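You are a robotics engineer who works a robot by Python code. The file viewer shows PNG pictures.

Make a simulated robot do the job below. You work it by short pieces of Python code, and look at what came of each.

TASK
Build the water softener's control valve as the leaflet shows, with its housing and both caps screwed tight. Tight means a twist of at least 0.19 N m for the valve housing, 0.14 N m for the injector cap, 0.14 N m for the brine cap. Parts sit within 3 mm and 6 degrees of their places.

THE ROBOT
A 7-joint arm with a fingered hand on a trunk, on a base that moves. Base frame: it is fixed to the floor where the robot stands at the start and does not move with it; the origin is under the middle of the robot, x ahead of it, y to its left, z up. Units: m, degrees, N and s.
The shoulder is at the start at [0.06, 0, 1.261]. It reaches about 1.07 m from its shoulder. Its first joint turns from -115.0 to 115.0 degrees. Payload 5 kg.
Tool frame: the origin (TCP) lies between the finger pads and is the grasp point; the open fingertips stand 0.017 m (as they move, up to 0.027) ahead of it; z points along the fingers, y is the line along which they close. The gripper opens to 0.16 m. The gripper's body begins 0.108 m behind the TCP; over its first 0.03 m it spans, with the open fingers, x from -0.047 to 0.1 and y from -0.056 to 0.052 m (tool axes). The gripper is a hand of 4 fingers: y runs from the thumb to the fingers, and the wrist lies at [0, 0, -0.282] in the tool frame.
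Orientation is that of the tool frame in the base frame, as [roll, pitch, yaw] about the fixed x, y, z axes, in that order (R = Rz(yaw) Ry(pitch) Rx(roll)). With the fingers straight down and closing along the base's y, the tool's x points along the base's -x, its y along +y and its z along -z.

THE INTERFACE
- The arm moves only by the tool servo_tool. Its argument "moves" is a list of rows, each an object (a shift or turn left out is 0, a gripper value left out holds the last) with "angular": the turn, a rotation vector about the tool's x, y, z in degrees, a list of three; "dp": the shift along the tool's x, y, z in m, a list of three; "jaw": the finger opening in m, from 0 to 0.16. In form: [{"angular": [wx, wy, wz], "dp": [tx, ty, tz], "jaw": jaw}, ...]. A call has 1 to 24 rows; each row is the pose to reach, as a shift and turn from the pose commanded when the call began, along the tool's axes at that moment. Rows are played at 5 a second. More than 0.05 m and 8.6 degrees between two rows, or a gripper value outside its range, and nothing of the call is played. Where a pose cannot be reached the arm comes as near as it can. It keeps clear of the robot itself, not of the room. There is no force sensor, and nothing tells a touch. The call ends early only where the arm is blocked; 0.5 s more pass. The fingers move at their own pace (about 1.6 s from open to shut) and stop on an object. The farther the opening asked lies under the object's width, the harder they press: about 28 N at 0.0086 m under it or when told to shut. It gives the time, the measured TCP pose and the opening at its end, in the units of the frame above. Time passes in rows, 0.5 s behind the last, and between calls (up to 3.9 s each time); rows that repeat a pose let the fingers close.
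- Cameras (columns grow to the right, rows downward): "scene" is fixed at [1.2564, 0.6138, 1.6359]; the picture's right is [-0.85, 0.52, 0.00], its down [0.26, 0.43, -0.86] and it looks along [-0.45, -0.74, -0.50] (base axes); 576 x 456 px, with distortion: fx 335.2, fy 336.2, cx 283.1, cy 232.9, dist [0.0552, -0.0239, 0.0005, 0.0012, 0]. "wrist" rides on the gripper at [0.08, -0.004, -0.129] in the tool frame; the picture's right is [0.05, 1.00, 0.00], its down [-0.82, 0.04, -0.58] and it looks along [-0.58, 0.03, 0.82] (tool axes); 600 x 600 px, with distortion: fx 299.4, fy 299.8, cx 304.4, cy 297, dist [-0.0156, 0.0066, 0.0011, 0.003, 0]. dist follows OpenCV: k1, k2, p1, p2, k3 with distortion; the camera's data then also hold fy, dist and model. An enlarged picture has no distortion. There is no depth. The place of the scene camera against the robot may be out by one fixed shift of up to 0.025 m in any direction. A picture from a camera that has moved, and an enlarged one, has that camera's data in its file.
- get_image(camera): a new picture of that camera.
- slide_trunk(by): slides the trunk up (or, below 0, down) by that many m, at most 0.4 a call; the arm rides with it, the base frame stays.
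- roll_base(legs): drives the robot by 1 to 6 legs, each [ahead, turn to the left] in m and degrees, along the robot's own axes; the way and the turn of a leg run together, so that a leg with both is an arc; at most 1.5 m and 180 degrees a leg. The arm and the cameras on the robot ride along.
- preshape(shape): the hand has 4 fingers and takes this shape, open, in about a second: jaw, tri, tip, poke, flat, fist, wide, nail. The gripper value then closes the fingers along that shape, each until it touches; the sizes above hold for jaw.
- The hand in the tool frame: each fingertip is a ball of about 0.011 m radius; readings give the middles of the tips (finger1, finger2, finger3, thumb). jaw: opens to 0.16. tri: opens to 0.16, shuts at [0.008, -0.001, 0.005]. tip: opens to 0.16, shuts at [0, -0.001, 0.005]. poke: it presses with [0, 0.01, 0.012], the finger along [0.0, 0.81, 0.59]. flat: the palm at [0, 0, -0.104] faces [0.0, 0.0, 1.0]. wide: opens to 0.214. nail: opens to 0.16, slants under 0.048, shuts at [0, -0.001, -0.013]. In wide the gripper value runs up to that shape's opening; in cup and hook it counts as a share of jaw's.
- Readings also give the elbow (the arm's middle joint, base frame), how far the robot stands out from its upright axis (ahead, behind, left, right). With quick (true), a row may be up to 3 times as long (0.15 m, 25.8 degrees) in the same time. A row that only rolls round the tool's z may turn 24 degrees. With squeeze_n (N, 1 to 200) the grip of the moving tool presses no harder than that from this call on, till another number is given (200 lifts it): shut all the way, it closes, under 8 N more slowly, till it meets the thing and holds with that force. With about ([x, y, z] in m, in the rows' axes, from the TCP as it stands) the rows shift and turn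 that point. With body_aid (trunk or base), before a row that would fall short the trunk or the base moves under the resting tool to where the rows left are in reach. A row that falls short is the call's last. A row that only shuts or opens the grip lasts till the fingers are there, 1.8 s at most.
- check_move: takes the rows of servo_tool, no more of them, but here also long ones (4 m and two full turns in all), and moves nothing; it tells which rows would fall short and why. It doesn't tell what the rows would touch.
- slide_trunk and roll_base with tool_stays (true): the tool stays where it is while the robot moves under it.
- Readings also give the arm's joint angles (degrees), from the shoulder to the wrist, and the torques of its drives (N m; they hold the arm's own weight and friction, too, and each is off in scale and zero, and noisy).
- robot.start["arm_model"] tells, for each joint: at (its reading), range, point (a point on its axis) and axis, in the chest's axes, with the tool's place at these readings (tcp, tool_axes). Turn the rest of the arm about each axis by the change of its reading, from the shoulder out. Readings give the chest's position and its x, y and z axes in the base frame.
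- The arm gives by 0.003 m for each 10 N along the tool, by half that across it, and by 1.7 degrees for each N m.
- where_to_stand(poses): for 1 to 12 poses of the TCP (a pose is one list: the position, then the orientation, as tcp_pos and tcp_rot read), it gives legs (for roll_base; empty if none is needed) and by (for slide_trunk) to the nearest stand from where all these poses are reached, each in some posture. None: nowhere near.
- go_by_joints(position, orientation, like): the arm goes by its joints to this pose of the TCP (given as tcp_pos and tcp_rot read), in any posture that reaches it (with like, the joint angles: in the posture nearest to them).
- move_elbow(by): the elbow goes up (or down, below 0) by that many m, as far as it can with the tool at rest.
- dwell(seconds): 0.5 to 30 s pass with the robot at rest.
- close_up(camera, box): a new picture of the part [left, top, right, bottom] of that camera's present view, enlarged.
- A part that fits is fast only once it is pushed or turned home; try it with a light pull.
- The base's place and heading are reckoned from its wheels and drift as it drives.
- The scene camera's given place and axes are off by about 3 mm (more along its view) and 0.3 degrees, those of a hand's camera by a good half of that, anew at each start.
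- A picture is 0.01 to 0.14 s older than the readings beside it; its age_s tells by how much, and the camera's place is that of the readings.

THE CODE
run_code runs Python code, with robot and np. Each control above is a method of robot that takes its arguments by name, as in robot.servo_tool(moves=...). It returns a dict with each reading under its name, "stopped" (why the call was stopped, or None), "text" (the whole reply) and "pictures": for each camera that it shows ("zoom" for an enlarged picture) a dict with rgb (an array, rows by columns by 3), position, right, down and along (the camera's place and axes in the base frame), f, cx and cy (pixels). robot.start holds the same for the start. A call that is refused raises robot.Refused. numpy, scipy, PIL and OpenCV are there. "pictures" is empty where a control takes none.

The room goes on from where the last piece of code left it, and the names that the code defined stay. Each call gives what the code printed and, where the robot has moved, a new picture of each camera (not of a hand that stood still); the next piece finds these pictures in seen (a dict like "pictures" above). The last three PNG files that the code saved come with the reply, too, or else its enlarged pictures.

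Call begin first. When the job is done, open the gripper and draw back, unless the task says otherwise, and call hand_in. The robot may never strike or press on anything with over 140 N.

Request:
begin()

```text
The code runs in /workdir/runs/start0.
t: 0.0
tcp_pos: [0.3156, -0.3977, 1.1399]
tcp_rot: [-180.0, -0.1, -180.0]
finger_gap: 0.1598
shape: jaw
fingertips: [[0.0297, 0.0894, 0.0067], [-0.001, 0.0899, 0.0069], [-0.0293, 0.0904, 0.0068], [-0.0001, -0.0916, 0.0034]]
joint angles: [96.2, 19.2, 45.3, 112.8, -34.1, 64.0, -150.0]
joint torques: [0.08, -15.13, 2.84, -9.93, 0.02, -0.25, -0.24]
elbow: [0.0726, -0.158, 1.6164]
trunk travel left (down, up): [-0.87, 0.12]
robot x, y, heading: [-0.0032, -0.0023, -0.1]
stands out: [0.381, 0.302, 0.345, 0.504]
chest position: [0.0002, -0.0004, 1.261]
chest axes: [[1.0, 0.0, 0.0], [0.0, 1.0, 0.0001], [0.0, -0.0001, 1.0]]
at 0 s; pictures: scene, wrist
```

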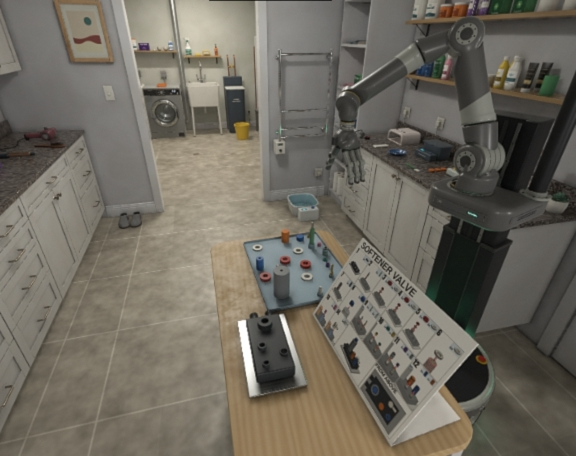

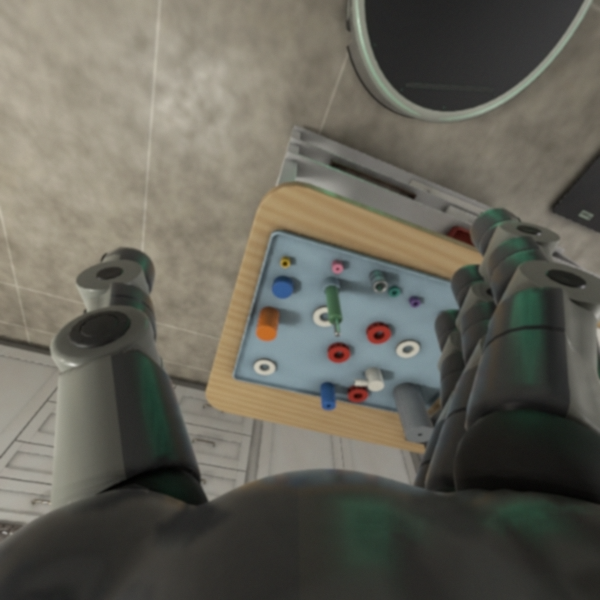

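```python
from PIL import Image
import cv2
print(robot.start.keys())
print(robot.start['arm_model'])
for k,v in robot.start['pictures'].items():
    print(k,{a:b for a,b in v.items() if a!='rgb'})
r=robot.close_up(camera='scene',box=[305,230,495,450])
Image.fromarray(r['pictures']['zoom']['rgb']).save('a.png')
print(r['pictures']['zoom']['rgb'].shape)
r=robot.close_up(camera='scene',box=[230,215,350,320])
Image.fromarray(r['pictures']['zoom']['rgb']).save('b.png')
r=robot.close_up(camera='scene',box=[220,300,330,410])
Image.fromarray(r['pictures']['zoom']['rgb']).save('c.png')
print(r['text'])
```

```text
dict_keys(['stopped', 'text', 't', 'tcp_pos', 'tcp_rot', 'finger_gap', 'shape', 'fingertips', 'joint angles', 'joint torques', 'elbow', 'trunk travel left (down, up)', 'robot x, y, heading', 'stands out', 'chest position', 'chest axes', 'pictures', 'arm_model'])
{'at': [96.17, 19.21, 45.33, 112.78, -34.08, 63.99, -149.95], 'range': [[-112.0, 112.0], [-18.0, 155.0], [-147.0, 147.0], [2.0, 147.0], [-164.0, 164.0], [-164.0, 164.0], [-172.0, 172.0]], 'point': [[0.06, 0.0001, -0.0999], [0.06, 0.0001, 0.0001], [0.0559, -0.0379, 0.1097], [0.0714, -0.1556, 0.3563], [0.1553, -0.2482, 0.3143], [0.3156, -0.3959, 0.1596], [0.3156, -0.396, 0.0896]], 'axis': [[0.0, -0.0001, -1.0], [0.9942, -0.1075, 0.0], [-0.0354, -0.327, 0.9443], [0.7712, 0.5921, 0.2339], [0.5998, -0.5524, -0.5789], [0.7494, 0.4331, -0.5008], [-0.0005, -0.0006, -1.0]], 'slides': [False, False, False, False, False, False, False], 'tcp': [0.3155, -0.3961, -0.1221], 'tool_axes': [[-1.0, 0.0002, 0.0005], [0.0002, 1.0, -0.0006], [-0.0005, -0.0006, -1.0]]}
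scene {'position': array([1.2564, 0.6138, 1.6359]), 'right': array([-0.8527,  0.5225,  0.    ]), 'down': array([ 0.263 ,  0.4292, -0.8641]), 'along': array([-0.4514, -0.7367, -0.5034]), 'f': 335.2, 'cx': 283.1, 'cy': 232.9, 'fy': 336.2, 'dist': array([ 0.0552, -0.0239,  0.0005,  0.0012,  0.    ]), 'model': 'radial', 'age_s': 0.114}
wrist {'position': array([ 0.2348, -0.3993,  1.2682]), 'right': array([-0.0511,  0.9987, -0.001 ]), 'down': array([0.8156, 0.0423, 0.5772]), 'along': array([ 0.5764,  0.0288, -0.8167]), 'f': 299.4, 'cx': 304.4, 'cy': 297.0, 'fy': 299.8, 'dist': array([-0.0156,  0.0066,  0.0011,  0.003 ,  0.    ]), 'model': 'radial', 'age_s': 0.102}
(454, 576, 3)
4.23 times; it has an f, cx and cy of its own
at 0 s; pictures: a.png, b.png, c.png
```

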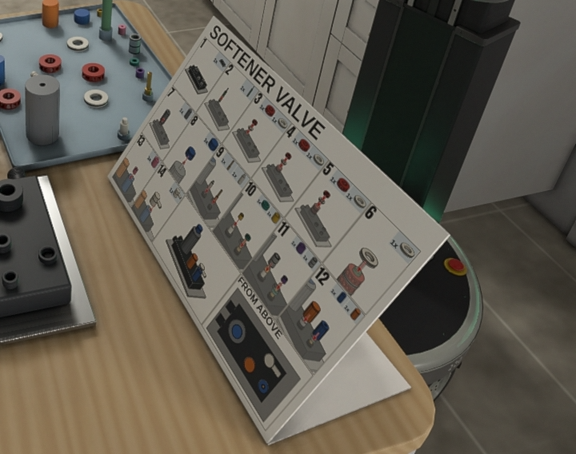

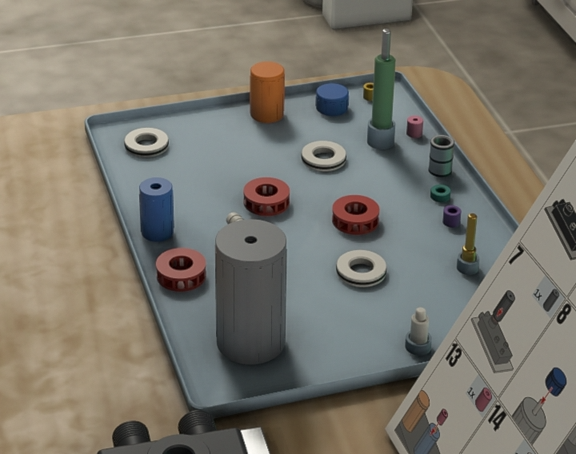

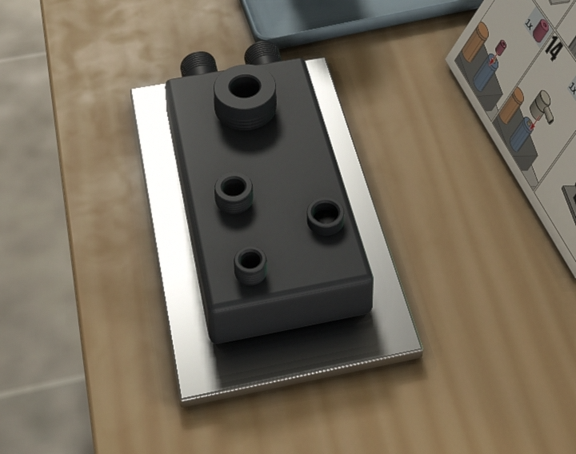

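```python
from scipy.spatial.transform import Rotation as Rot
def ray(p,u,v):
    if 'dist' in p and p.get('dist') is not None and np.any(np.array(p['dist'])!=0):
        K=np.array([[p['f'],0,p['cx']],[0,p.get('fy',p['f']),p['cy']],[0,0,1]])
        x,y=cv2.undistortPoints(np.array([[[u,v]]],float),K,np.array(p['dist'],float))[0,0]
    else:
        x=(u-p['cx'])/p['f'];y=(v-p['cy'])/p.get('fy',p['f'])
    d=np.array(p['right'])*x+np.array(p['down'])*y+np.array(p['along'])
    return np.array(p['position'],float),d/np.linalg.norm(d)
def onz(p,u,v,z):
    o,d=ray(p,u,v); return o+d*(z-o[2])/d[2]
def proj(p,P):
    P=np.atleast_2d(np.array(P,float))-np.array(p['position'])
    c=np.stack([P@p['right'],P@p['down'],P@p['along']],1)
    K=np.array([[p['f'],0,p['cx']],[0,p.get('fy',p['f']),p['cy']],[0,0,1]])
    d=np.array(p['dist'],float) if p.get('dist') is not None else np.zeros(5)
    return cv2.projectPoints(c,np.zeros(3),np.zeros(3),K,d)[0][:,0,:]
def tri(obs):
    A=np.zeros((3,3));b=np.zeros(3)
    rs=[ray(*o) for o in obs]
    for o,d in rs:
        M=np.eye(3)-np.outer(d,d);A+=M;b+=M@o
    P=np.linalg.solve(A,b)
    return P,[float(np.linalg.norm(np.cross(P-o,d))) for o,d in rs]
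S0=robot.start['pictures']['scene'];W0=robot.start['pictures']['wrist']
# orange cap top, blue cap top, grey housing top, white washer
for n,a,b in [('washer',(257.5,247),(264,367)),('house',(282,268.5),(421,434)),('blue',(259.7,257.5),(328,405)),('washer2',(307,274),(408,349))]:
    print(n,tri([(S0,*a),(W0,*b)]))
ims=[]
for box in [[330,235,426,311],[380,280,476,356],[310,290,406,366],[350,350,446,426]]:
    r=robot.close_up(camera='scene',box=box); ims.append(r['pictures']['zoom'])
    print({a:b for a,b in ims[-1].items() if a!='rgb'})
Image.fromarray(np.vstack([np.hstack([ims[0]['rgb'],ims[1]['rgb']]),np.hstack([ims[2]['rgb'],ims[3]['rgb']])])).save('a.png')
```

```text
washer (array([ 0.71421233, -0.46546673,  0.85670585]), [0.010701587126131529, 0.010701587126131623])
house (array([ 0.773082  , -0.1597362 ,  0.95811178]), [0.013595395100053165, 0.013595395100053238])
blue (array([ 0.77179269, -0.33193298,  0.90119634]), [0.011503046219284182, 0.011503046219284111])
washer2 (array([ 0.64173751, -0.19266876,  0.86415075]), [0.013945893057257734, 0.013945893057257725])
{'position': array([1.2564, 0.6138, 1.6359]), 'right': array([-0.8527,  0.5225,  0.    ]), 'down': array([ 0.263 ,  0.4292, -0.8641]), 'along': array([-0.4514, -0.7367, -0.5034]), 'f': 2017.6, 'cx': -278.2, 'cy': -12.2, 'age_s': 0.114}
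{'position': array([1.2564, 0.6138, 1.6359]), 'right': array([-0.8527,  0.5225,  0.    ]), 'down': array([ 0.263 ,  0.4292, -0.8641]), 'along': array([-0.4514, -0.7367, -0.5034]), 'f': 2026.2, 'cx': -573.9, 'cy': -278.7, 'age_s': 0.114}
{'position': array([1.2564, 0.6138, 1.6359]), 'right': array([-0.8527,  0.5225,  0.    ]), 'down': array([ 0.263 ,  0.4292, -0.8641]), 'along': array([-0.4514, -0.7367, -0.5034]), 'f': 2028.4, 'cx': -160.9, 'cy': -341.5, 'age_s': 0.114}
{'position': array([1.2564, 0.6138, 1.6359]), 'right': array([-0.8527,  0.5225,  0.    ]), 'down': array([ 0.263 ,  0.4292, -0.8641]), 'along': array([-0.4514, -0.7367, -0.5034]), 'f': 2045.8, 'cx': -400.6, 'cy': -700.0, 'age_s': 0.114}
at 0 s; pictures: a.png
```

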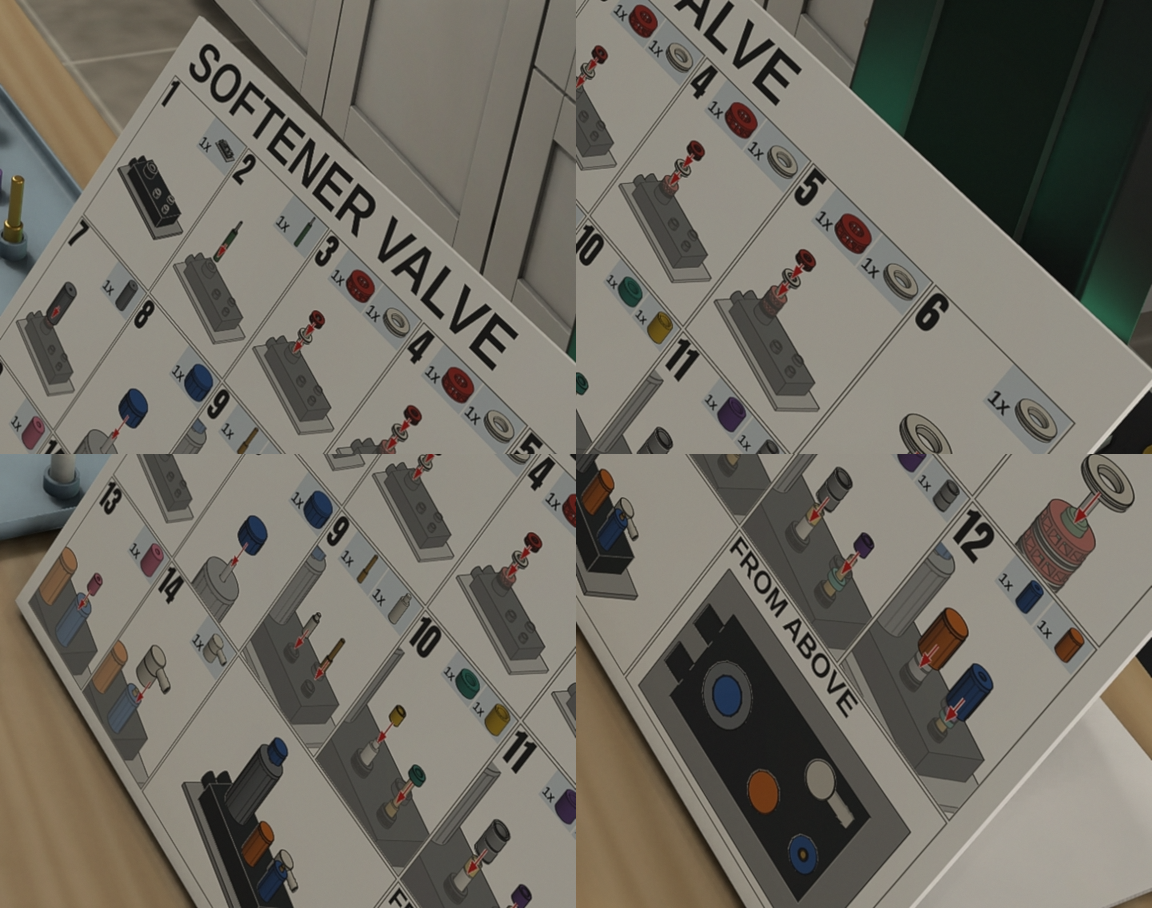

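```python
zs=[]
for y in range(225,440,55):
    for x in range(305,470,70):
        r=robot.close_up(camera='scene',box=[x,min(y,456-76),x+96,min(y,456-76)+76]); zs.append(r['pictures']['zoom'])
r=robot.close_up(camera='scene',box=[305,230,495,450]);Z=r['pictures']['zoom']
print({a:b for a,b in Z.items() if a!='rgb'})
cor=[(215,17),(448,236),(269,442),(108,180)]
dirs=[ray(Z,*c)[1] for c in cor]
def nrm(p,d): return np.array([d@p['right']/(d@p['along']),d@p['down']/(d@p['along'])])
N=np.array([nrm(Z,d) for d in dirs],np.float32)
Wd,Hd=2100,1500
H=cv2.getPerspectiveTransform(np.float32([[0,0],[Wd,0],[Wd,Hd],[0,Hd]]),N)
out=np.zeros((Hd,Wd,3),np.uint8)
for z in zs:
    K=np.array([[z['f'],0,z['cx']],[0,z['f'],z['cy']],[0,0,1]])
    w=cv2.warpPerspective(z['rgb'],K@H,(Wd,Hd),flags=cv2.INTER_CUBIC|cv2.WARP_INVERSE_MAP)
    m=np.zeros(z['rgb'].shape[:2],np.uint8);m[4:-4,4:-4]=1
    m=cv2.warpPerspective(m,K@H,(Wd,Hd),flags=cv2.INTER_NEAREST|cv2.WARP_INVERSE_MAP)
    out[m>0]=w[m>0]
out=np.clip(out*1.5,0,255).astype(np.uint8)
Image.fromarray(out[:1050,:1080]).save('a.png')
Image.fromarray(out[:1050,1020:]).save('b.png')
Image.fromarray(out[950:,:]).save('c.png')
for c in cor: print(onz(Z,*c,0.85))
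```

```text
{'position': array([1.2564, 0.6138, 1.6359]), 'right': array([-0.8527,  0.5225,  0.    ]), 'down': array([ 0.263 ,  0.4292, -0.8641]), 'along': array([-0.4514, -0.7367, -0.5034]), 'f': 707.8, 'cx': 46.0, 'cy': 6.0, 'age_s': 0.114}
[ 0.26661377 -0.3065902   0.85      ]
[0.40431075 0.31267104 0.85      ]
[0.83294051 0.38031213 0.85      ]
[ 0.74978817 -0.0289307   0.85      ]
at 0 s; pictures: a.png, b.png
```

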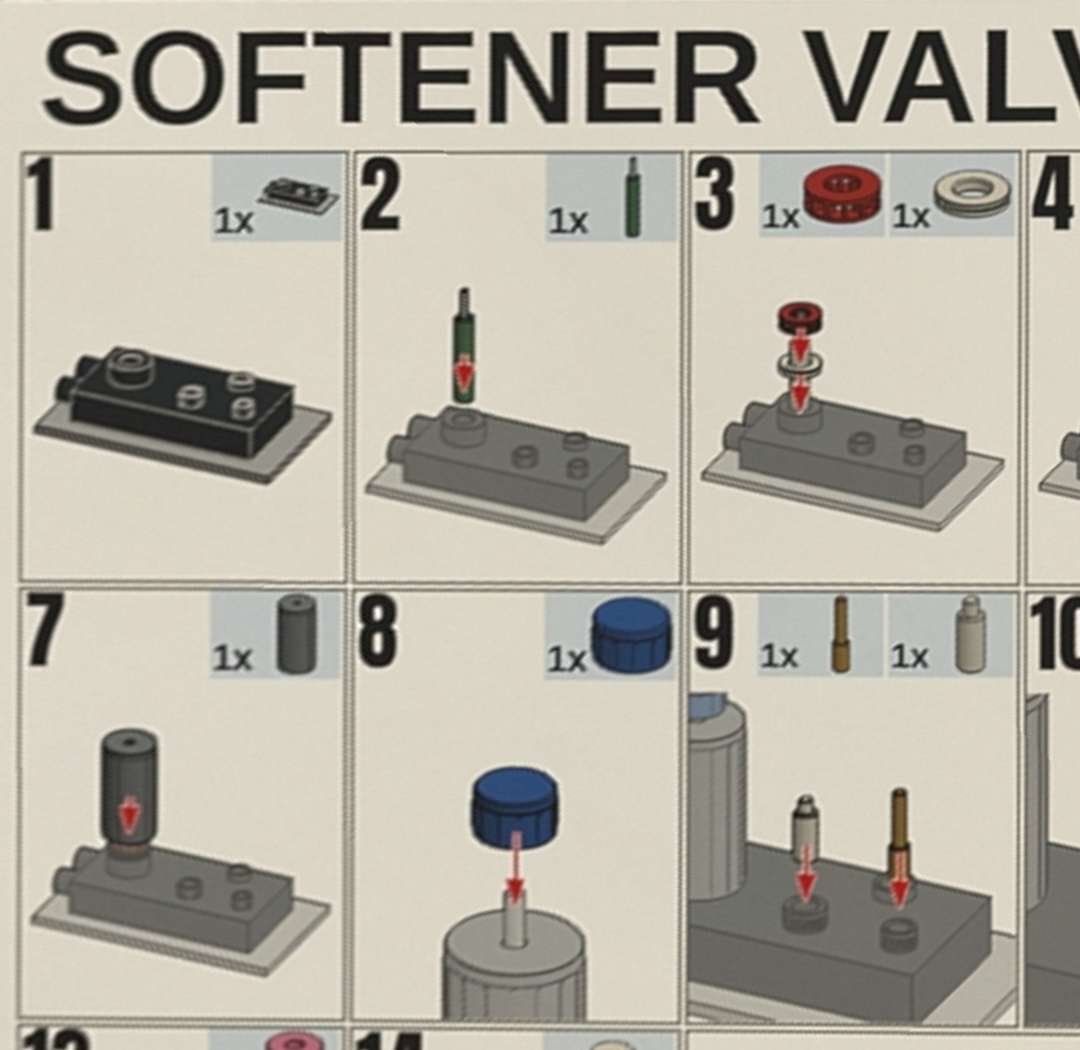

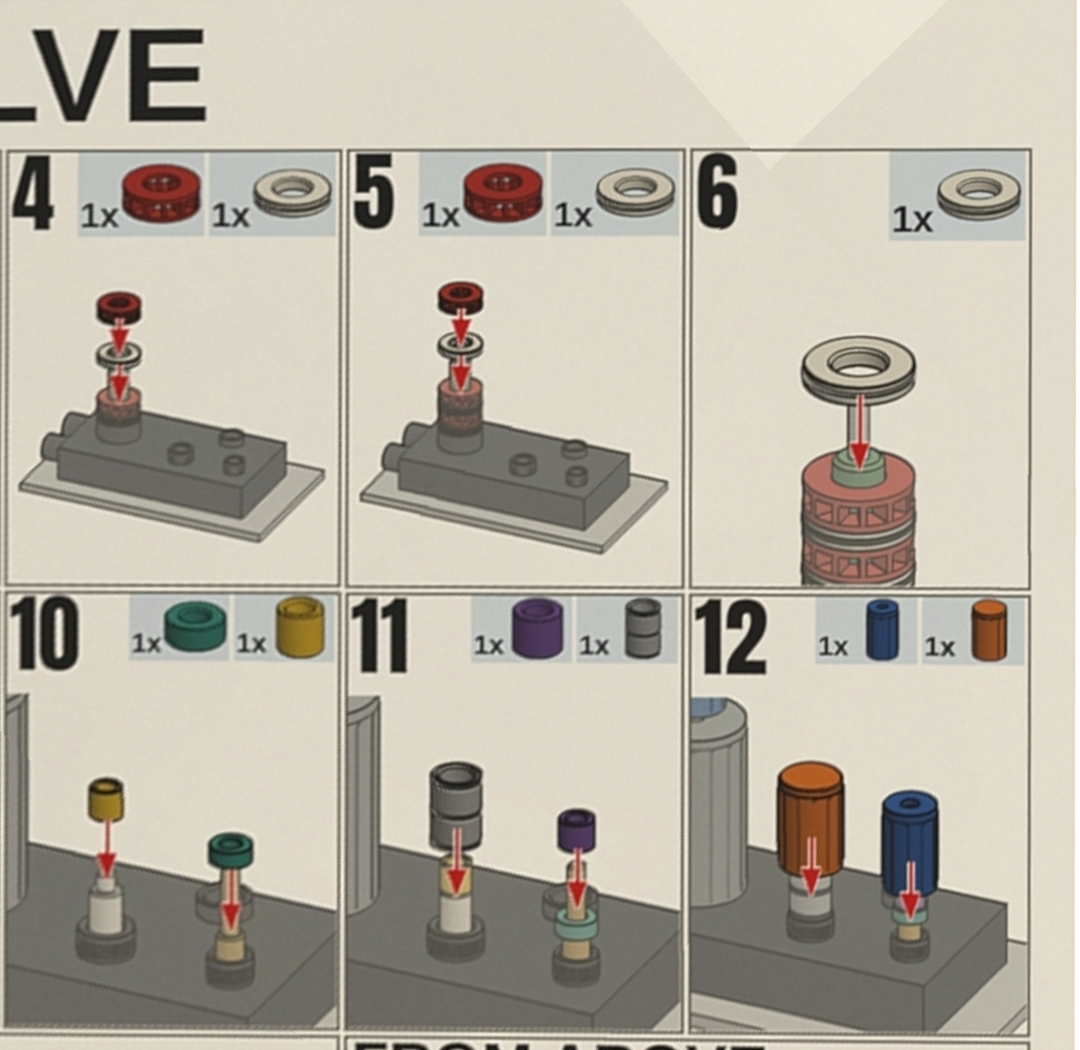

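```python
Image.fromarray(out[1000:,:720]).resize((1152,800),Image.BICUBIC).save('a.png')
Image.fromarray(out[1000:,680:1400]).resize((1152,800),Image.BICUBIC).save('b.png')
Image.fromarray(out[1000:,1350:2070]).resize((1152,800),Image.BICUBIC).save('d.png')
```

```text
at 0 s; pictures: a.png, b.png, d.png
```

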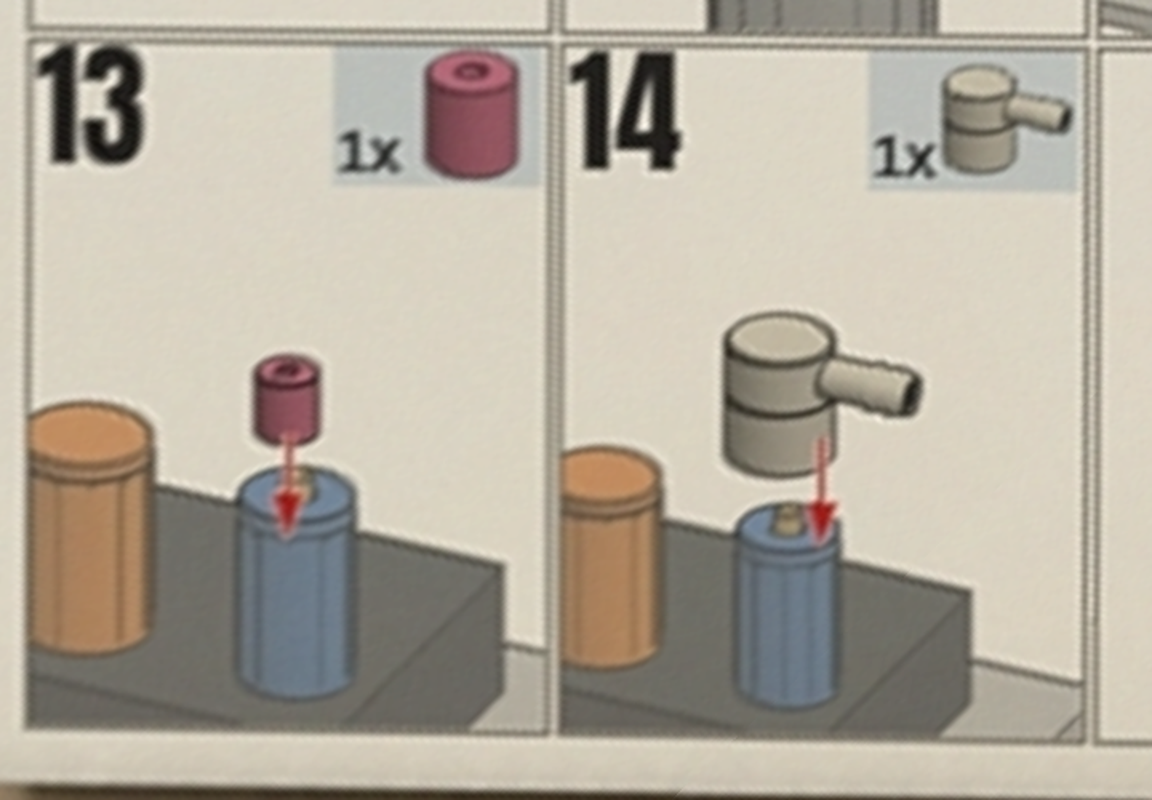

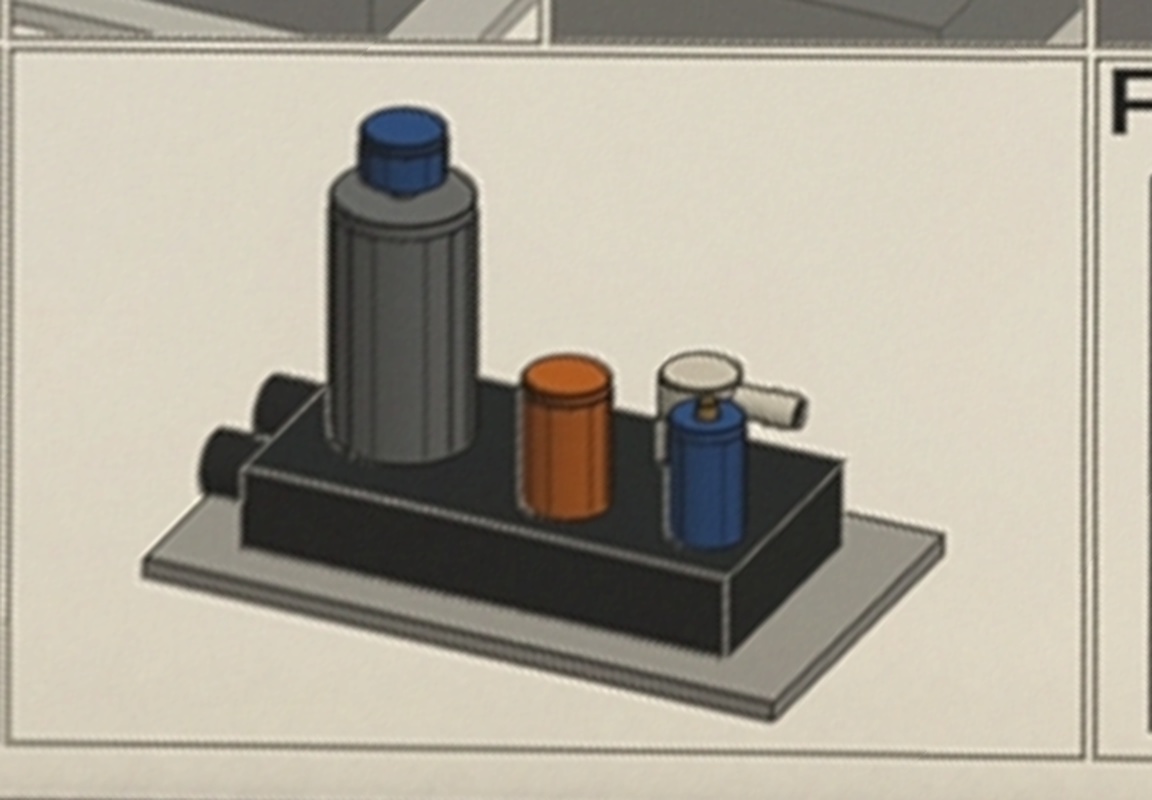

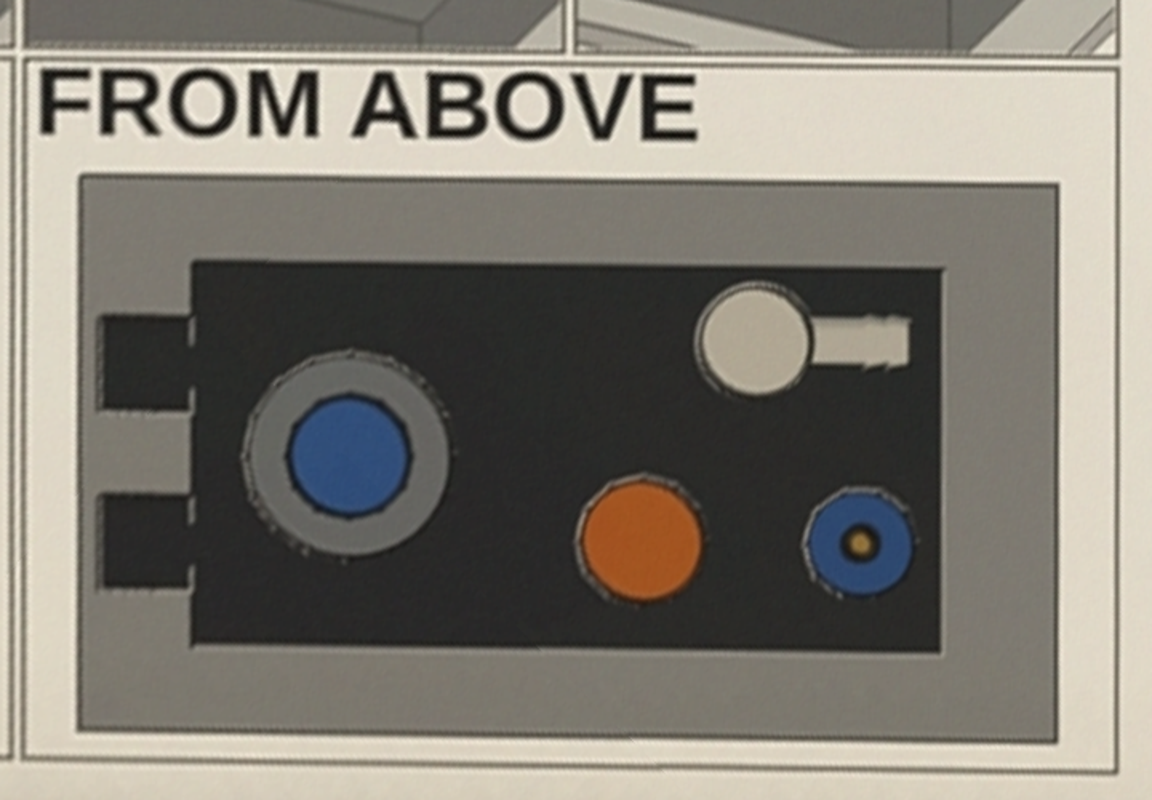

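```python
import time
for n,c in [('table far-left',(211,243)),('table near-left',(233,455)),('table far right',(329,230)),('table near right',(472,432)),('tray1',(245,241)),('tray2',(313,231)),('tray3',(269,309)),('plate1',(238,321)),('plate2',(282,314)),('plate3',(305,385)),('plate4',(249,397)),('leaf back',(459,417))]:
    print(n,onz(S0,*c,0.85).round(3))
for n,c in [('tray1',(234,377)),('tray2',(274,232)),('table',(205,402)),('table2',(270,185)),('tableedge',(478,250))]:
    print(n,onz(W0,*c,0.85).round(3))
for n,a,b in [('tray1',(245,241),(234,377)),('tray2',(313,231),(274,232))]:
    print(n,tri([(S0,*a),(W0,*b)]))
print(robot.where_to_stand(poses=[[0.85,0.15,0.92,180,0,180],[0.72,-0.46,0.86,180,0,180],[0.85,0.05,1.1,180,0,180]])['text'])
r=robot.close_up(camera='wrist',box=[220,215,460,455]);Image.fromarray(r['pictures']['zoom']['rgb']).save('a.png')
r=robot.close_up(camera='scene',box=[380,280,576,456]);Image.fromarray(r['pictures']['zoom']['rgb']).save('b.png')
```

```text
table far-left [ 0.87  -0.628  0.85 ]
table near-left [1.141 0.218 0.85 ]
table far right [ 0.353 -0.446  0.85 ]
table near right [0.654 0.454 0.85 ]
tray1 [ 0.734 -0.564  0.85 ]
tray2 [ 0.423 -0.478  0.85 ]
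tray3 [ 0.856 -0.131  0.85 ]
plate1 [ 0.967 -0.135  0.85 ]
plate2 [ 0.831 -0.088  0.85 ]
plate3 [0.913 0.163 0.85 ]
plate4 [1.053 0.116 0.85 ]
leaf back [0.648 0.418 0.85 ]
tray1 [ 0.744 -0.523  0.85 ]
tray2 [ 0.414 -0.436  0.85 ]
table [ 0.835 -0.597  0.85 ]
table2 [ 0.347 -0.441  0.85 ]
tableedge [ 0.427 -0.123  0.85 ]
tray1 (array([ 0.74289183, -0.5283652 ,  0.86202711]), [0.010919843301272485, 0.010919843301272505])
tray2 (array([ 0.42487624, -0.44821267,  0.85664982]), [0.017590663676572253, 0.017590663676572336])
legs: [[0.0, 26.6], [0.1677, 0.0], [0.0, -41.6]]
by: 0.0
at 0 s; pictures: scene, wrist, a.png, b.png
```

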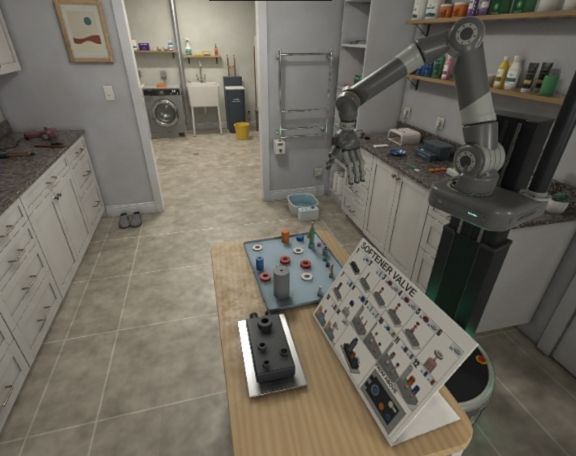

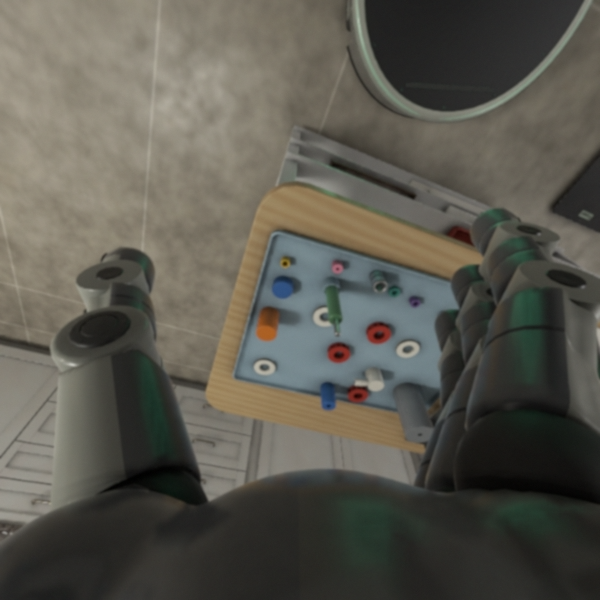

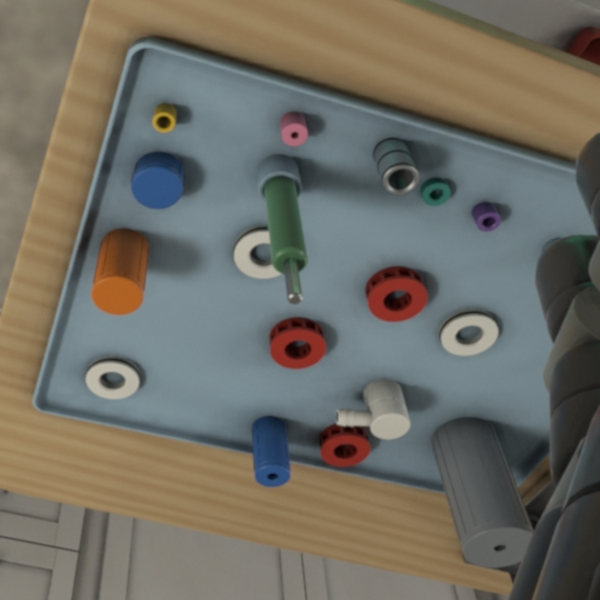

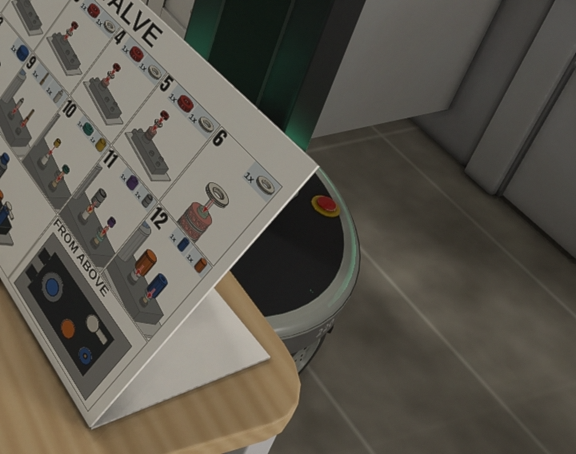

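```python
for n,c in [('left cab far',(104,213)),('left cab mid',(55,310)),('left cab near',(0,425)),('shoes',(130,222)),('tub',(303,218)),('right cab far',(343,222)),('right cab mid',(385,262)),('door',(163,210)),('wall',(265,200)),('right cab near',(545,345)),('r2',(576,372))]:
    print(n,onz(S0,*c,0.0).round(2))
for n,c in [('left top far',(85,133)),('left top near',(0,212))]:
    print(n,onz(S0,*c,0.9).round(2))
for n,c in [('a',(180,420)),('a',(400,470))]:
    print(n,onz(W0,*c,0.1).round(2))
```

```text
left cab far [ 1.2  -3.14  0.  ]
left cab mid [ 1.67 -1.71  0.  ]
left cab near [ 1.91 -0.93  0.  ]
shoes [ 1.   -2.78  0.  ]
tub [-0.55 -1.94 -0.  ]
right cab far [-0.85 -1.65  0.  ]
right cab mid [-0.69 -0.92  0.  ]
door [ 0.65 -2.89 -0.  ]
wall [-0.43 -2.54  0.  ]
right cab near [-0.86  0.19  0.  ]
r2 [-0.8   0.38  0.  ]
left top far [ 1.16 -2.81  0.9 ]
left top near [ 1.64 -1.34  0.9 ]
a [ 2.12 -1.15  0.1 ]
a [2.73 0.5  0.1 ]
at 0 s; pictures: none, as the robot has not moved
```

```python
import json
ST={}
def upd(r):
    if 'tcp_pos' in r:
        ST['p']=np.array(r['tcp_pos'],float);ST['R']=Rot.from_euler('xyz',r['tcp_rot'],degrees=True);ST['r']=r
    if r.get('stopped'): print('STOPPED:',r['stopped'])
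    return r
def sync():
    ST['cp']=ST['p'].copy();ST['cR']=ST['R']
upd(robot.start);sync()
def Rdown(yaw,tilt=0,roll=0):
    # yaw: base heading in which the wrist camera looks (tool -x); tilt>0 leans the fingers forward along it
    return Rot.from_euler('z',yaw,degrees=True)*Rot.from_euler('y',-tilt,degrees=True)*Rot.from_euler('x',roll,degrees=True)*Rot.from_euler('xyz',[180,0,180],degrees=True)
def rows_to(p,R,step=0.03,astep=7,p0=None,R0=None):
    p0=ST['cp'] if p0 is None else p0;R0=ST['cR'] if R0 is None else R0
    rv=(R0.inv()*R).as_rotvec()
    n=max(1,int(np.ceil(max(np.linalg.norm(p-p0)/step,np.degrees(np.linalg.norm(rv))/astep)-1e-9)))
    return [(p0+(p-p0)*i/n,R0*Rot.from_rotvec(rv*i/n)) for i in range(1,n+1)]
def mk(poses,jaw=None):
    rows=[]
    for q in poses:
        d={'dp':[float(x) for x in ST['cR'].inv().apply(q[0]-ST['cp'])],'angular':[float(x) for x in (ST['cR'].inv()*q[1]).as_rotvec(degrees=True)]}
        j=q[2] if len(q)>2 else jaw
        if j is not None:d['jaw']=float(j)
        rows.append(d)
    return rows
def play(poses,jaw=None,**kw):
    r=None
    while poses:
        ch=poses[:24]
        # keep the turn of a call under 170 deg
        k=len(ch)
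        for i,q in enumerate(ch):
            if (ST['cR'].inv()*q[1]).magnitude()>np.radians(165): k=i;break
        ch=poses[:k];poses=poses[k:]
        r=upd(robot.servo_tool(moves=mk(ch,jaw),**kw))
        if r.get('stopped') or 'short' in r['text']:
            print(r['text']);sync();raise RuntimeError('stopped')
        ST['cp']=np.array(ch[-1][0],float);ST['cR']=ch[-1][1]
    return r
def go(p=None,R=None,jaw=None,step=0.03,astep=7,hold=0,**kw):
    p=ST['cp'] if p is None else np.array(p,float);R=ST['cR'] if R is None else R
    return play(rows_to(p,R,step,astep)+[(p,R)]*hold,jaw,**kw)
def rel(d,**kw): return go(ST['cp']+np.array(d,float),**kw)
def info():
    r=ST['r']
    print('t',r['t'],'p',ST['p'],'err mm',((ST['p']-ST['cp'])*1000).round(1),'rot err',(ST['R']*ST['cR'].inv()).as_rotvec(degrees=True).round(2),'gap',r['finger_gap'],'q',r['joint angles'])
def save(im,name):
    Image.fromarray(im['rgb'] if isinstance(im,dict) else im).save(name)
def pic(cam='wrist'):
    return robot.get_image(camera=cam)['pictures'][cam]
def zoom(cam,box):
    return robot.close_up(camera=cam,box=[int(round(b)) for b in box])['pictures']['zoom']
r=go([0.25,-0.25,1.2],Rdown(-45));print(r['text'])
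ims=[]
for s in ['jaw','tri','tip','nail']:
    upd(robot.preshape(shape=s))
    for g in [0.04,0.015]:
        r=go(jaw=g,hold=1);print(s,g,r['finger_gap'],r['fingertips'])
    ims.append(r['pictures']['wrist']['rgb'])
save(np.vstack([np.hstack(ims[:2]),np.hstack(ims[2:])]),'a.png')
```

```text
t: 2.0
tcp_pos: [0.25, -0.2478, 1.2005]
tcp_rot: [179.9, 0.2, 135.0]
finger_gap: 0.1598
shape: jaw
fingertips: [[0.0302, 0.0904, 0.0058], [0.0008, 0.0894, 0.0057], [-0.0304, 0.0902, 0.0057], [-0.0001, -0.0916, 0.0034]]
joint angles: [89.3, -15.7, 31.8, 133.5, -9.9, 70.6, -127.7]
joint torques: [0.17, -4.6, -2.81, -10.62, 0.17, -0.3, -0.28]
elbow: [0.0805, 0.0727, 1.6455]
joints allow a turn about the tool's z of: [300.0, -50.0]
trunk travel left (down, up): [-0.87, 0.12]
robot x, y, heading: [-0.0032, -0.0023, -0.1]
stands out: [0.351, 0.302, 0.345, 0.345]
chest position: [-0.0005, -0.0004, 1.2632]
chest axes: [[1.0, 0.0, -0.0002], [0.0, 1.0, 0.0007], [0.0002, -0.0007, 1.0]]
jaw 0.04 0.0393 [[0.0299, 0.0304, 0.0065], [-0.0007, 0.0302, 0.0066], [-0.03, 0.03, 0.0065], [0.0002, -0.0324, 0.0041]]
jaw 0.015 0.0131 [[0.0296, 0.0176, 0.0062], [0.0006, 0.0188, 0.006], [-0.0301, 0.0186, 0.0056], [-0.0003, -0.0189, 0.0045]]
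Traceback (most recent call last):
  File "code7", line 61, in <module>
    ims.append(r['pictures']['wrist']['rgb'])
               ~~~~~~~~~~~~~^^^^^^^^^
KeyError: 'wrist'
at 7 s; pictures: scene, wrist
```

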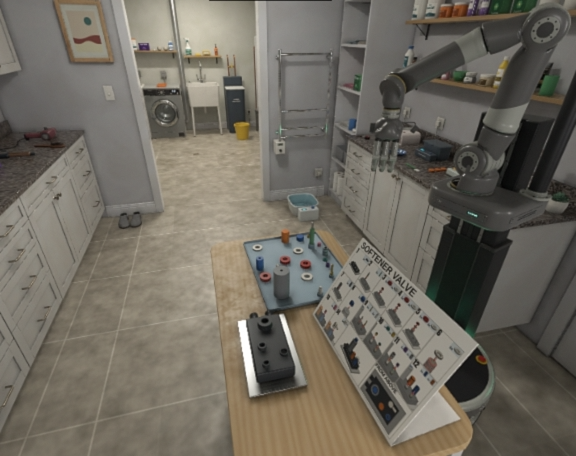

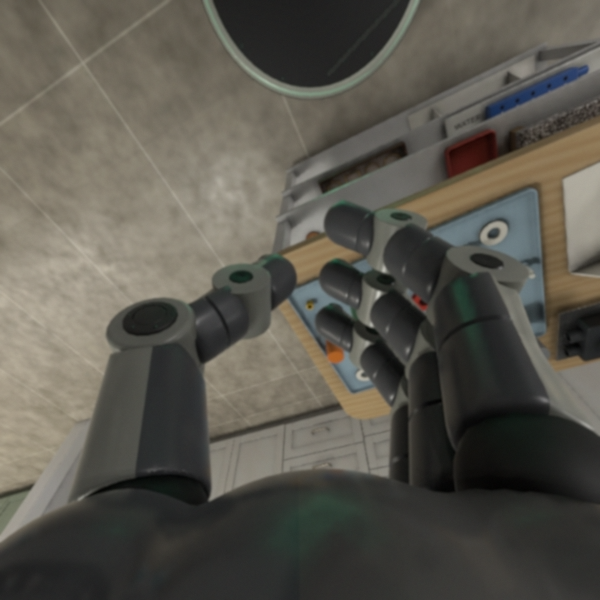

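```python
ims=[];zz=[]
for s in ['tri','tip','nail']:
    upd(robot.preshape(shape=s))
    for g in [0.04,0.015]:
        r=go(jaw=g,hold=1);print(s,g,r['finger_gap'],r['fingertips'],r['tcp_pos'],r['tcp_rot'])
        ims.append(pic()['rgb'])
    c=proj(pic('scene'),ST['p']+[0,0,0.06])[0]
    zz.append(zoom('scene',[c[0]-48,c[1]-38,c[0]+48,c[1]+38])['rgb'])
save(np.vstack([np.hstack(ims[0::2]),np.hstack(ims[1::2])]),'a.png')
save(np.hstack(zz),'b.png')
```

```text
tri 0.04 0.0415 [[0.0299, 0.0295, 0.0057], [0.0007, 0.0306, 0.0061], [-0.0305, 0.1242, -0.0151], [-0.0002, -0.0338, 0.0042]] [0.2499, -0.2473, 1.2009] [180.0, 0.1, 135.0]
tri 0.015 0.0143 [[0.03, 0.0175, 0.0062], [0.0012, 0.0168, 0.0055], [-0.0298, 0.1184, -0.0082], [0.0004, -0.0188, 0.0042]] [0.2499, -0.2473, 1.2008] [180.0, 0.1, 135.0]
tip 0.04 0.0393 [[0.0298, 0.1241, -0.0151], [0.0004, 0.0308, 0.0058], [-0.0305, 0.1242, -0.0146], [-0.0003, -0.0321, 0.0034]] [0.2499, -0.2473, 1.2009] [180.0, 0.1, 135.0]
tip 0.015 0.0131 [[0.0296, 0.1248, -0.0147], [-0.0001, 0.0169, 0.0061], [-0.03, 0.1224, -0.0126], [-0.0004, -0.0192, 0.0041]] [0.2499, -0.2473, 1.2009] [180.0, 0.1, 135.0]
nail 0.04 0.0376 [[0.0301, 0.1241, -0.0146], [-0.0003, 0.0291, -0.0116], [-0.0297, 0.124, -0.0141], [-0.0006, -0.0319, -0.0142]] [0.2499, -0.2473, 1.2008] [180.0, 0.1, 135.0]
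nail 0.015 0.0138 [[0.0301, 0.1241, -0.0146], [0.0002, 0.0168, -0.0124], [-0.0299, 0.1251, -0.0146], [0.0003, -0.0204, -0.0135]] [0.2499, -0.2473, 1.2009] [180.0, 0.1, 135.0]
at 23 s; pictures: scene, wrist, a.png, b.png
```

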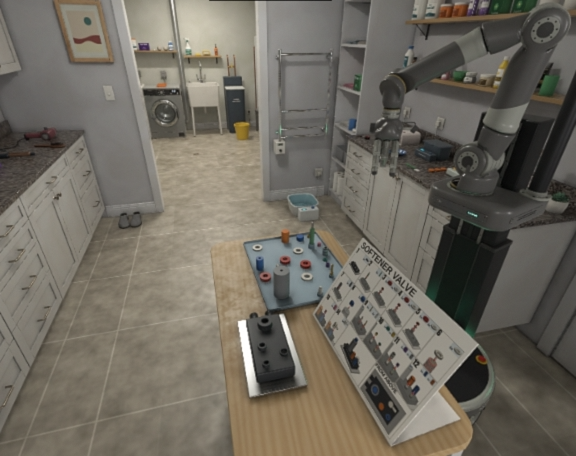

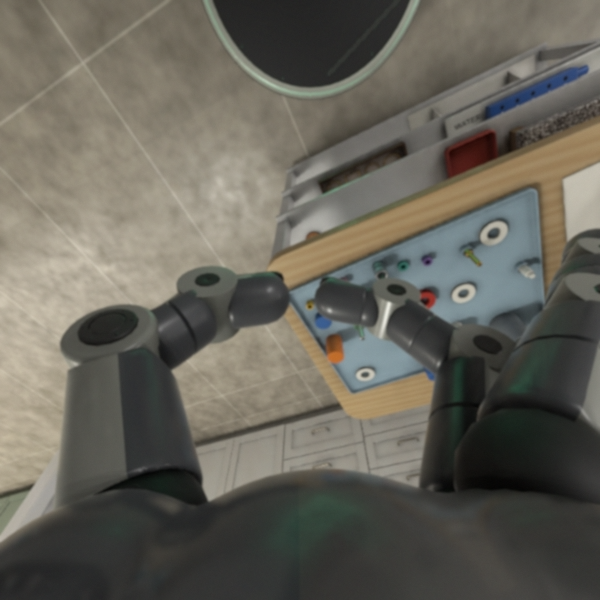

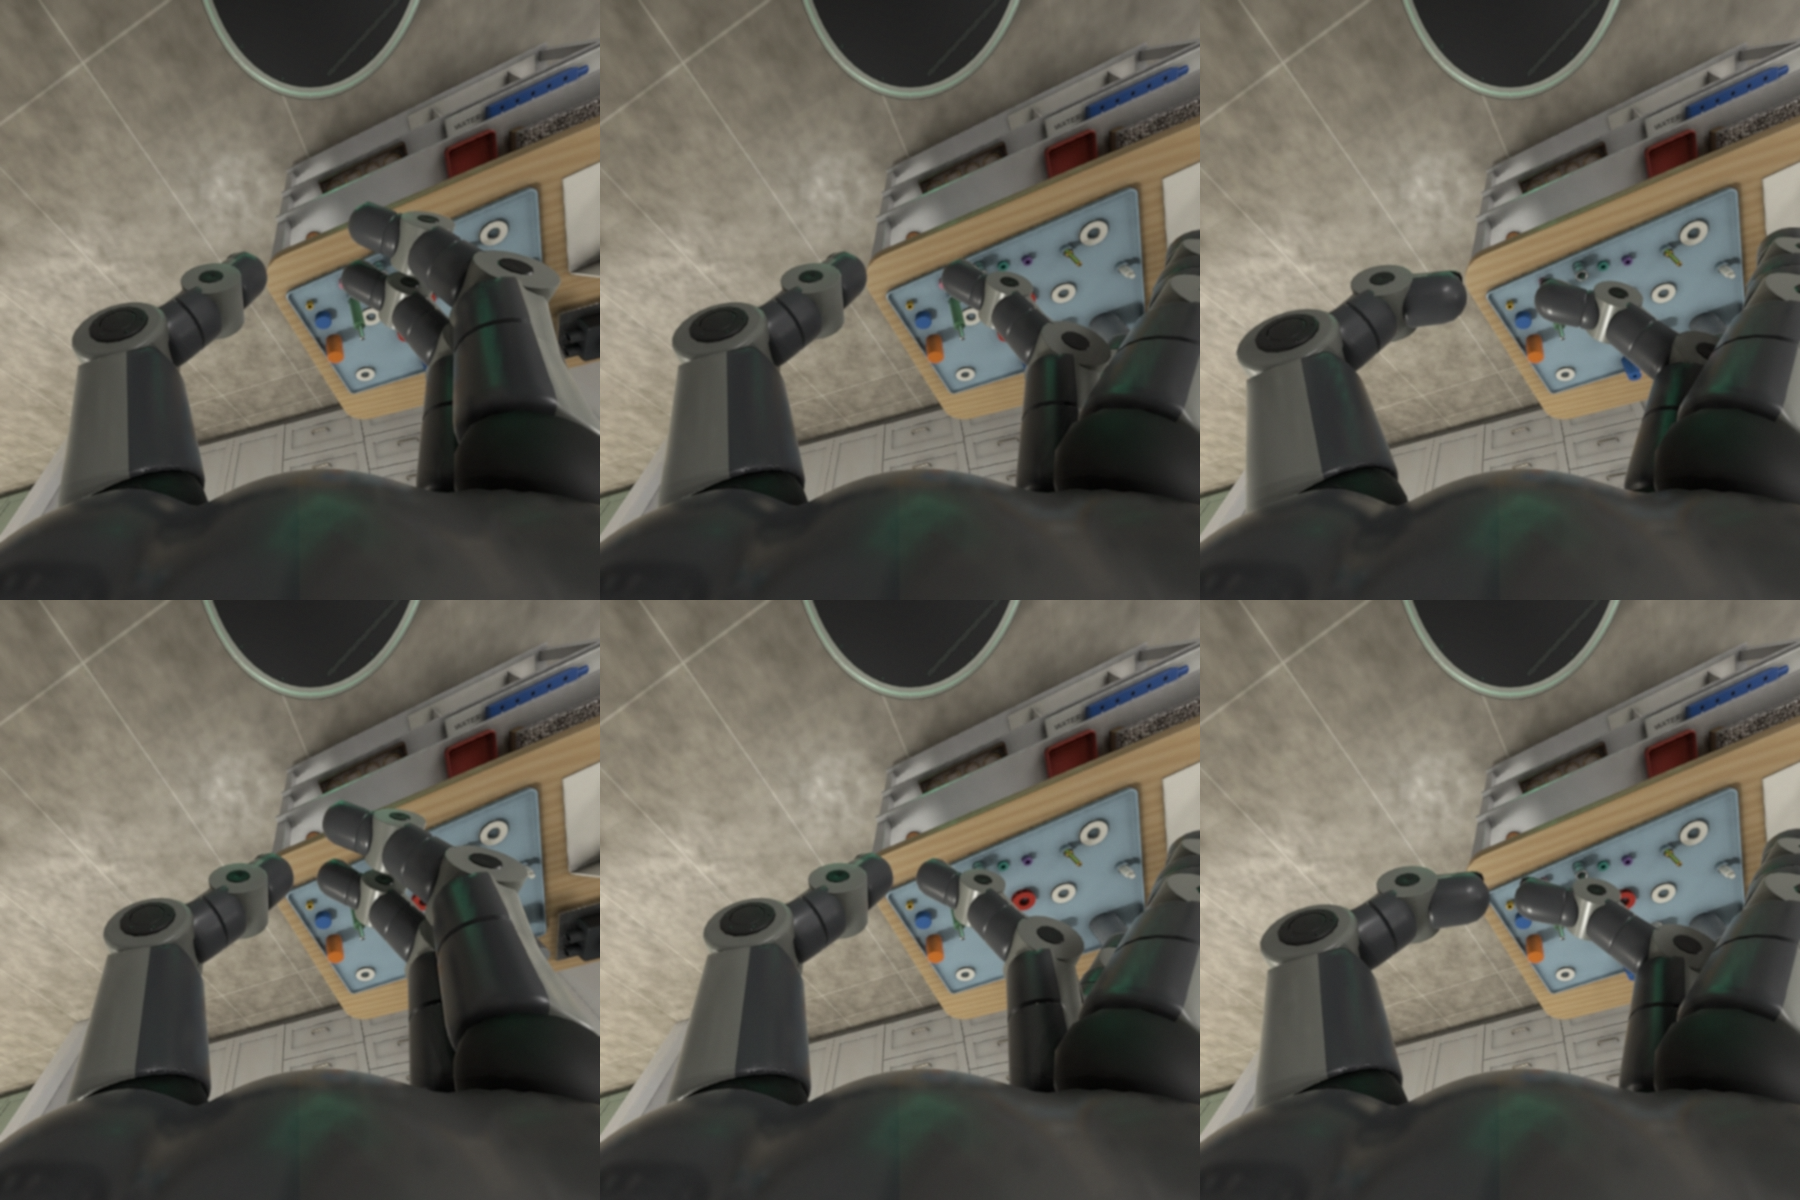

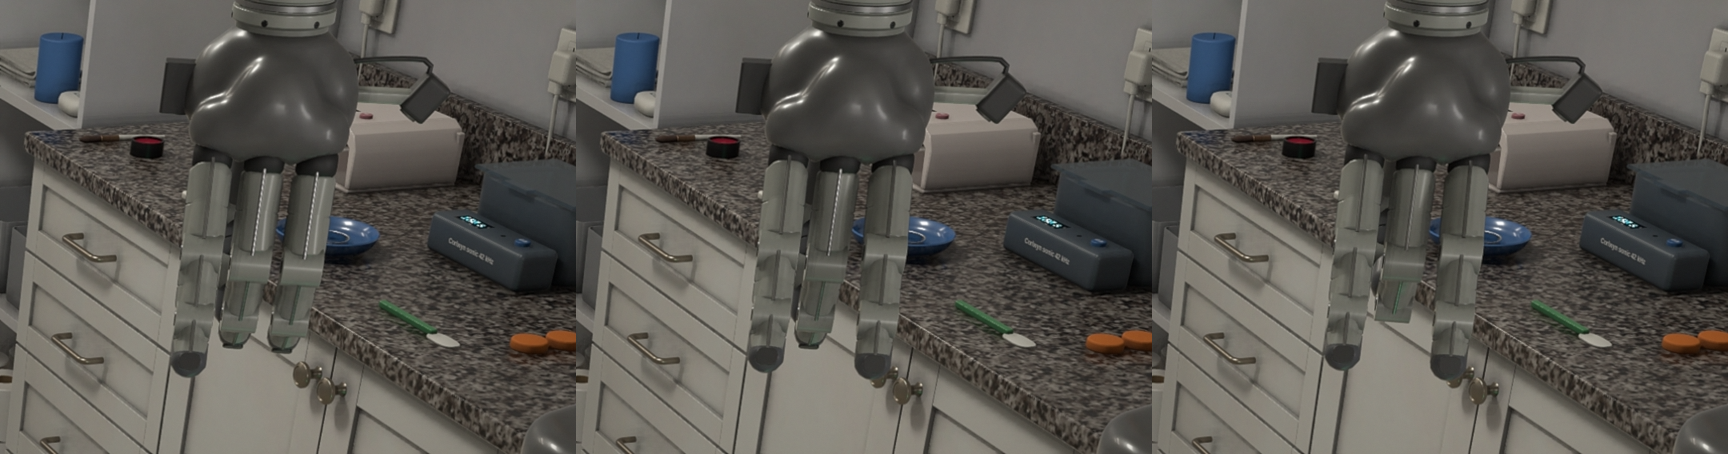

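```python
upd(robot.preshape(shape='tip'))
r=upd(robot.roll_base(legs=[[0,-108.5],[0.9,0]]));sync();print(r['text'])
```

```text
t: 33.6
tcp_pos: [-0.6102, -1.0042, 1.2003]
tcp_rot: [180.0, 0.1, 25.5]
finger_gap: 0.1602
shape: tip
fingertips: [[0.0301, 0.1231, -0.0146], [0.0005, 0.0901, 0.0065], [-0.0292, 0.1238, -0.0138], [0.0002, -0.0932, 0.0047]]
joint angles: [89.2, -15.4, 31.9, 133.3, -10.2, 70.6, -127.5]
joint torques: [-0.17, -4.96, -3.02, -10.45, 0.2, -0.34, -0.29]
elbow: [-0.2538, -0.9479, 1.645]
trunk travel left (down, up): [-0.871, 0.119]
robot x, y, heading: [-0.2946, -0.8521, -109.7]
stands out: [0.377, 0.302, 0.345, 0.345]
chest position: [-0.2939, -0.8508, 1.2618]
chest axes: [[-0.334, -0.9426, 0.0003], [0.9426, -0.334, 0.0], [0.0001, 0.0003, 1.0]]
at 34 s; pictures: scene, wrist
```

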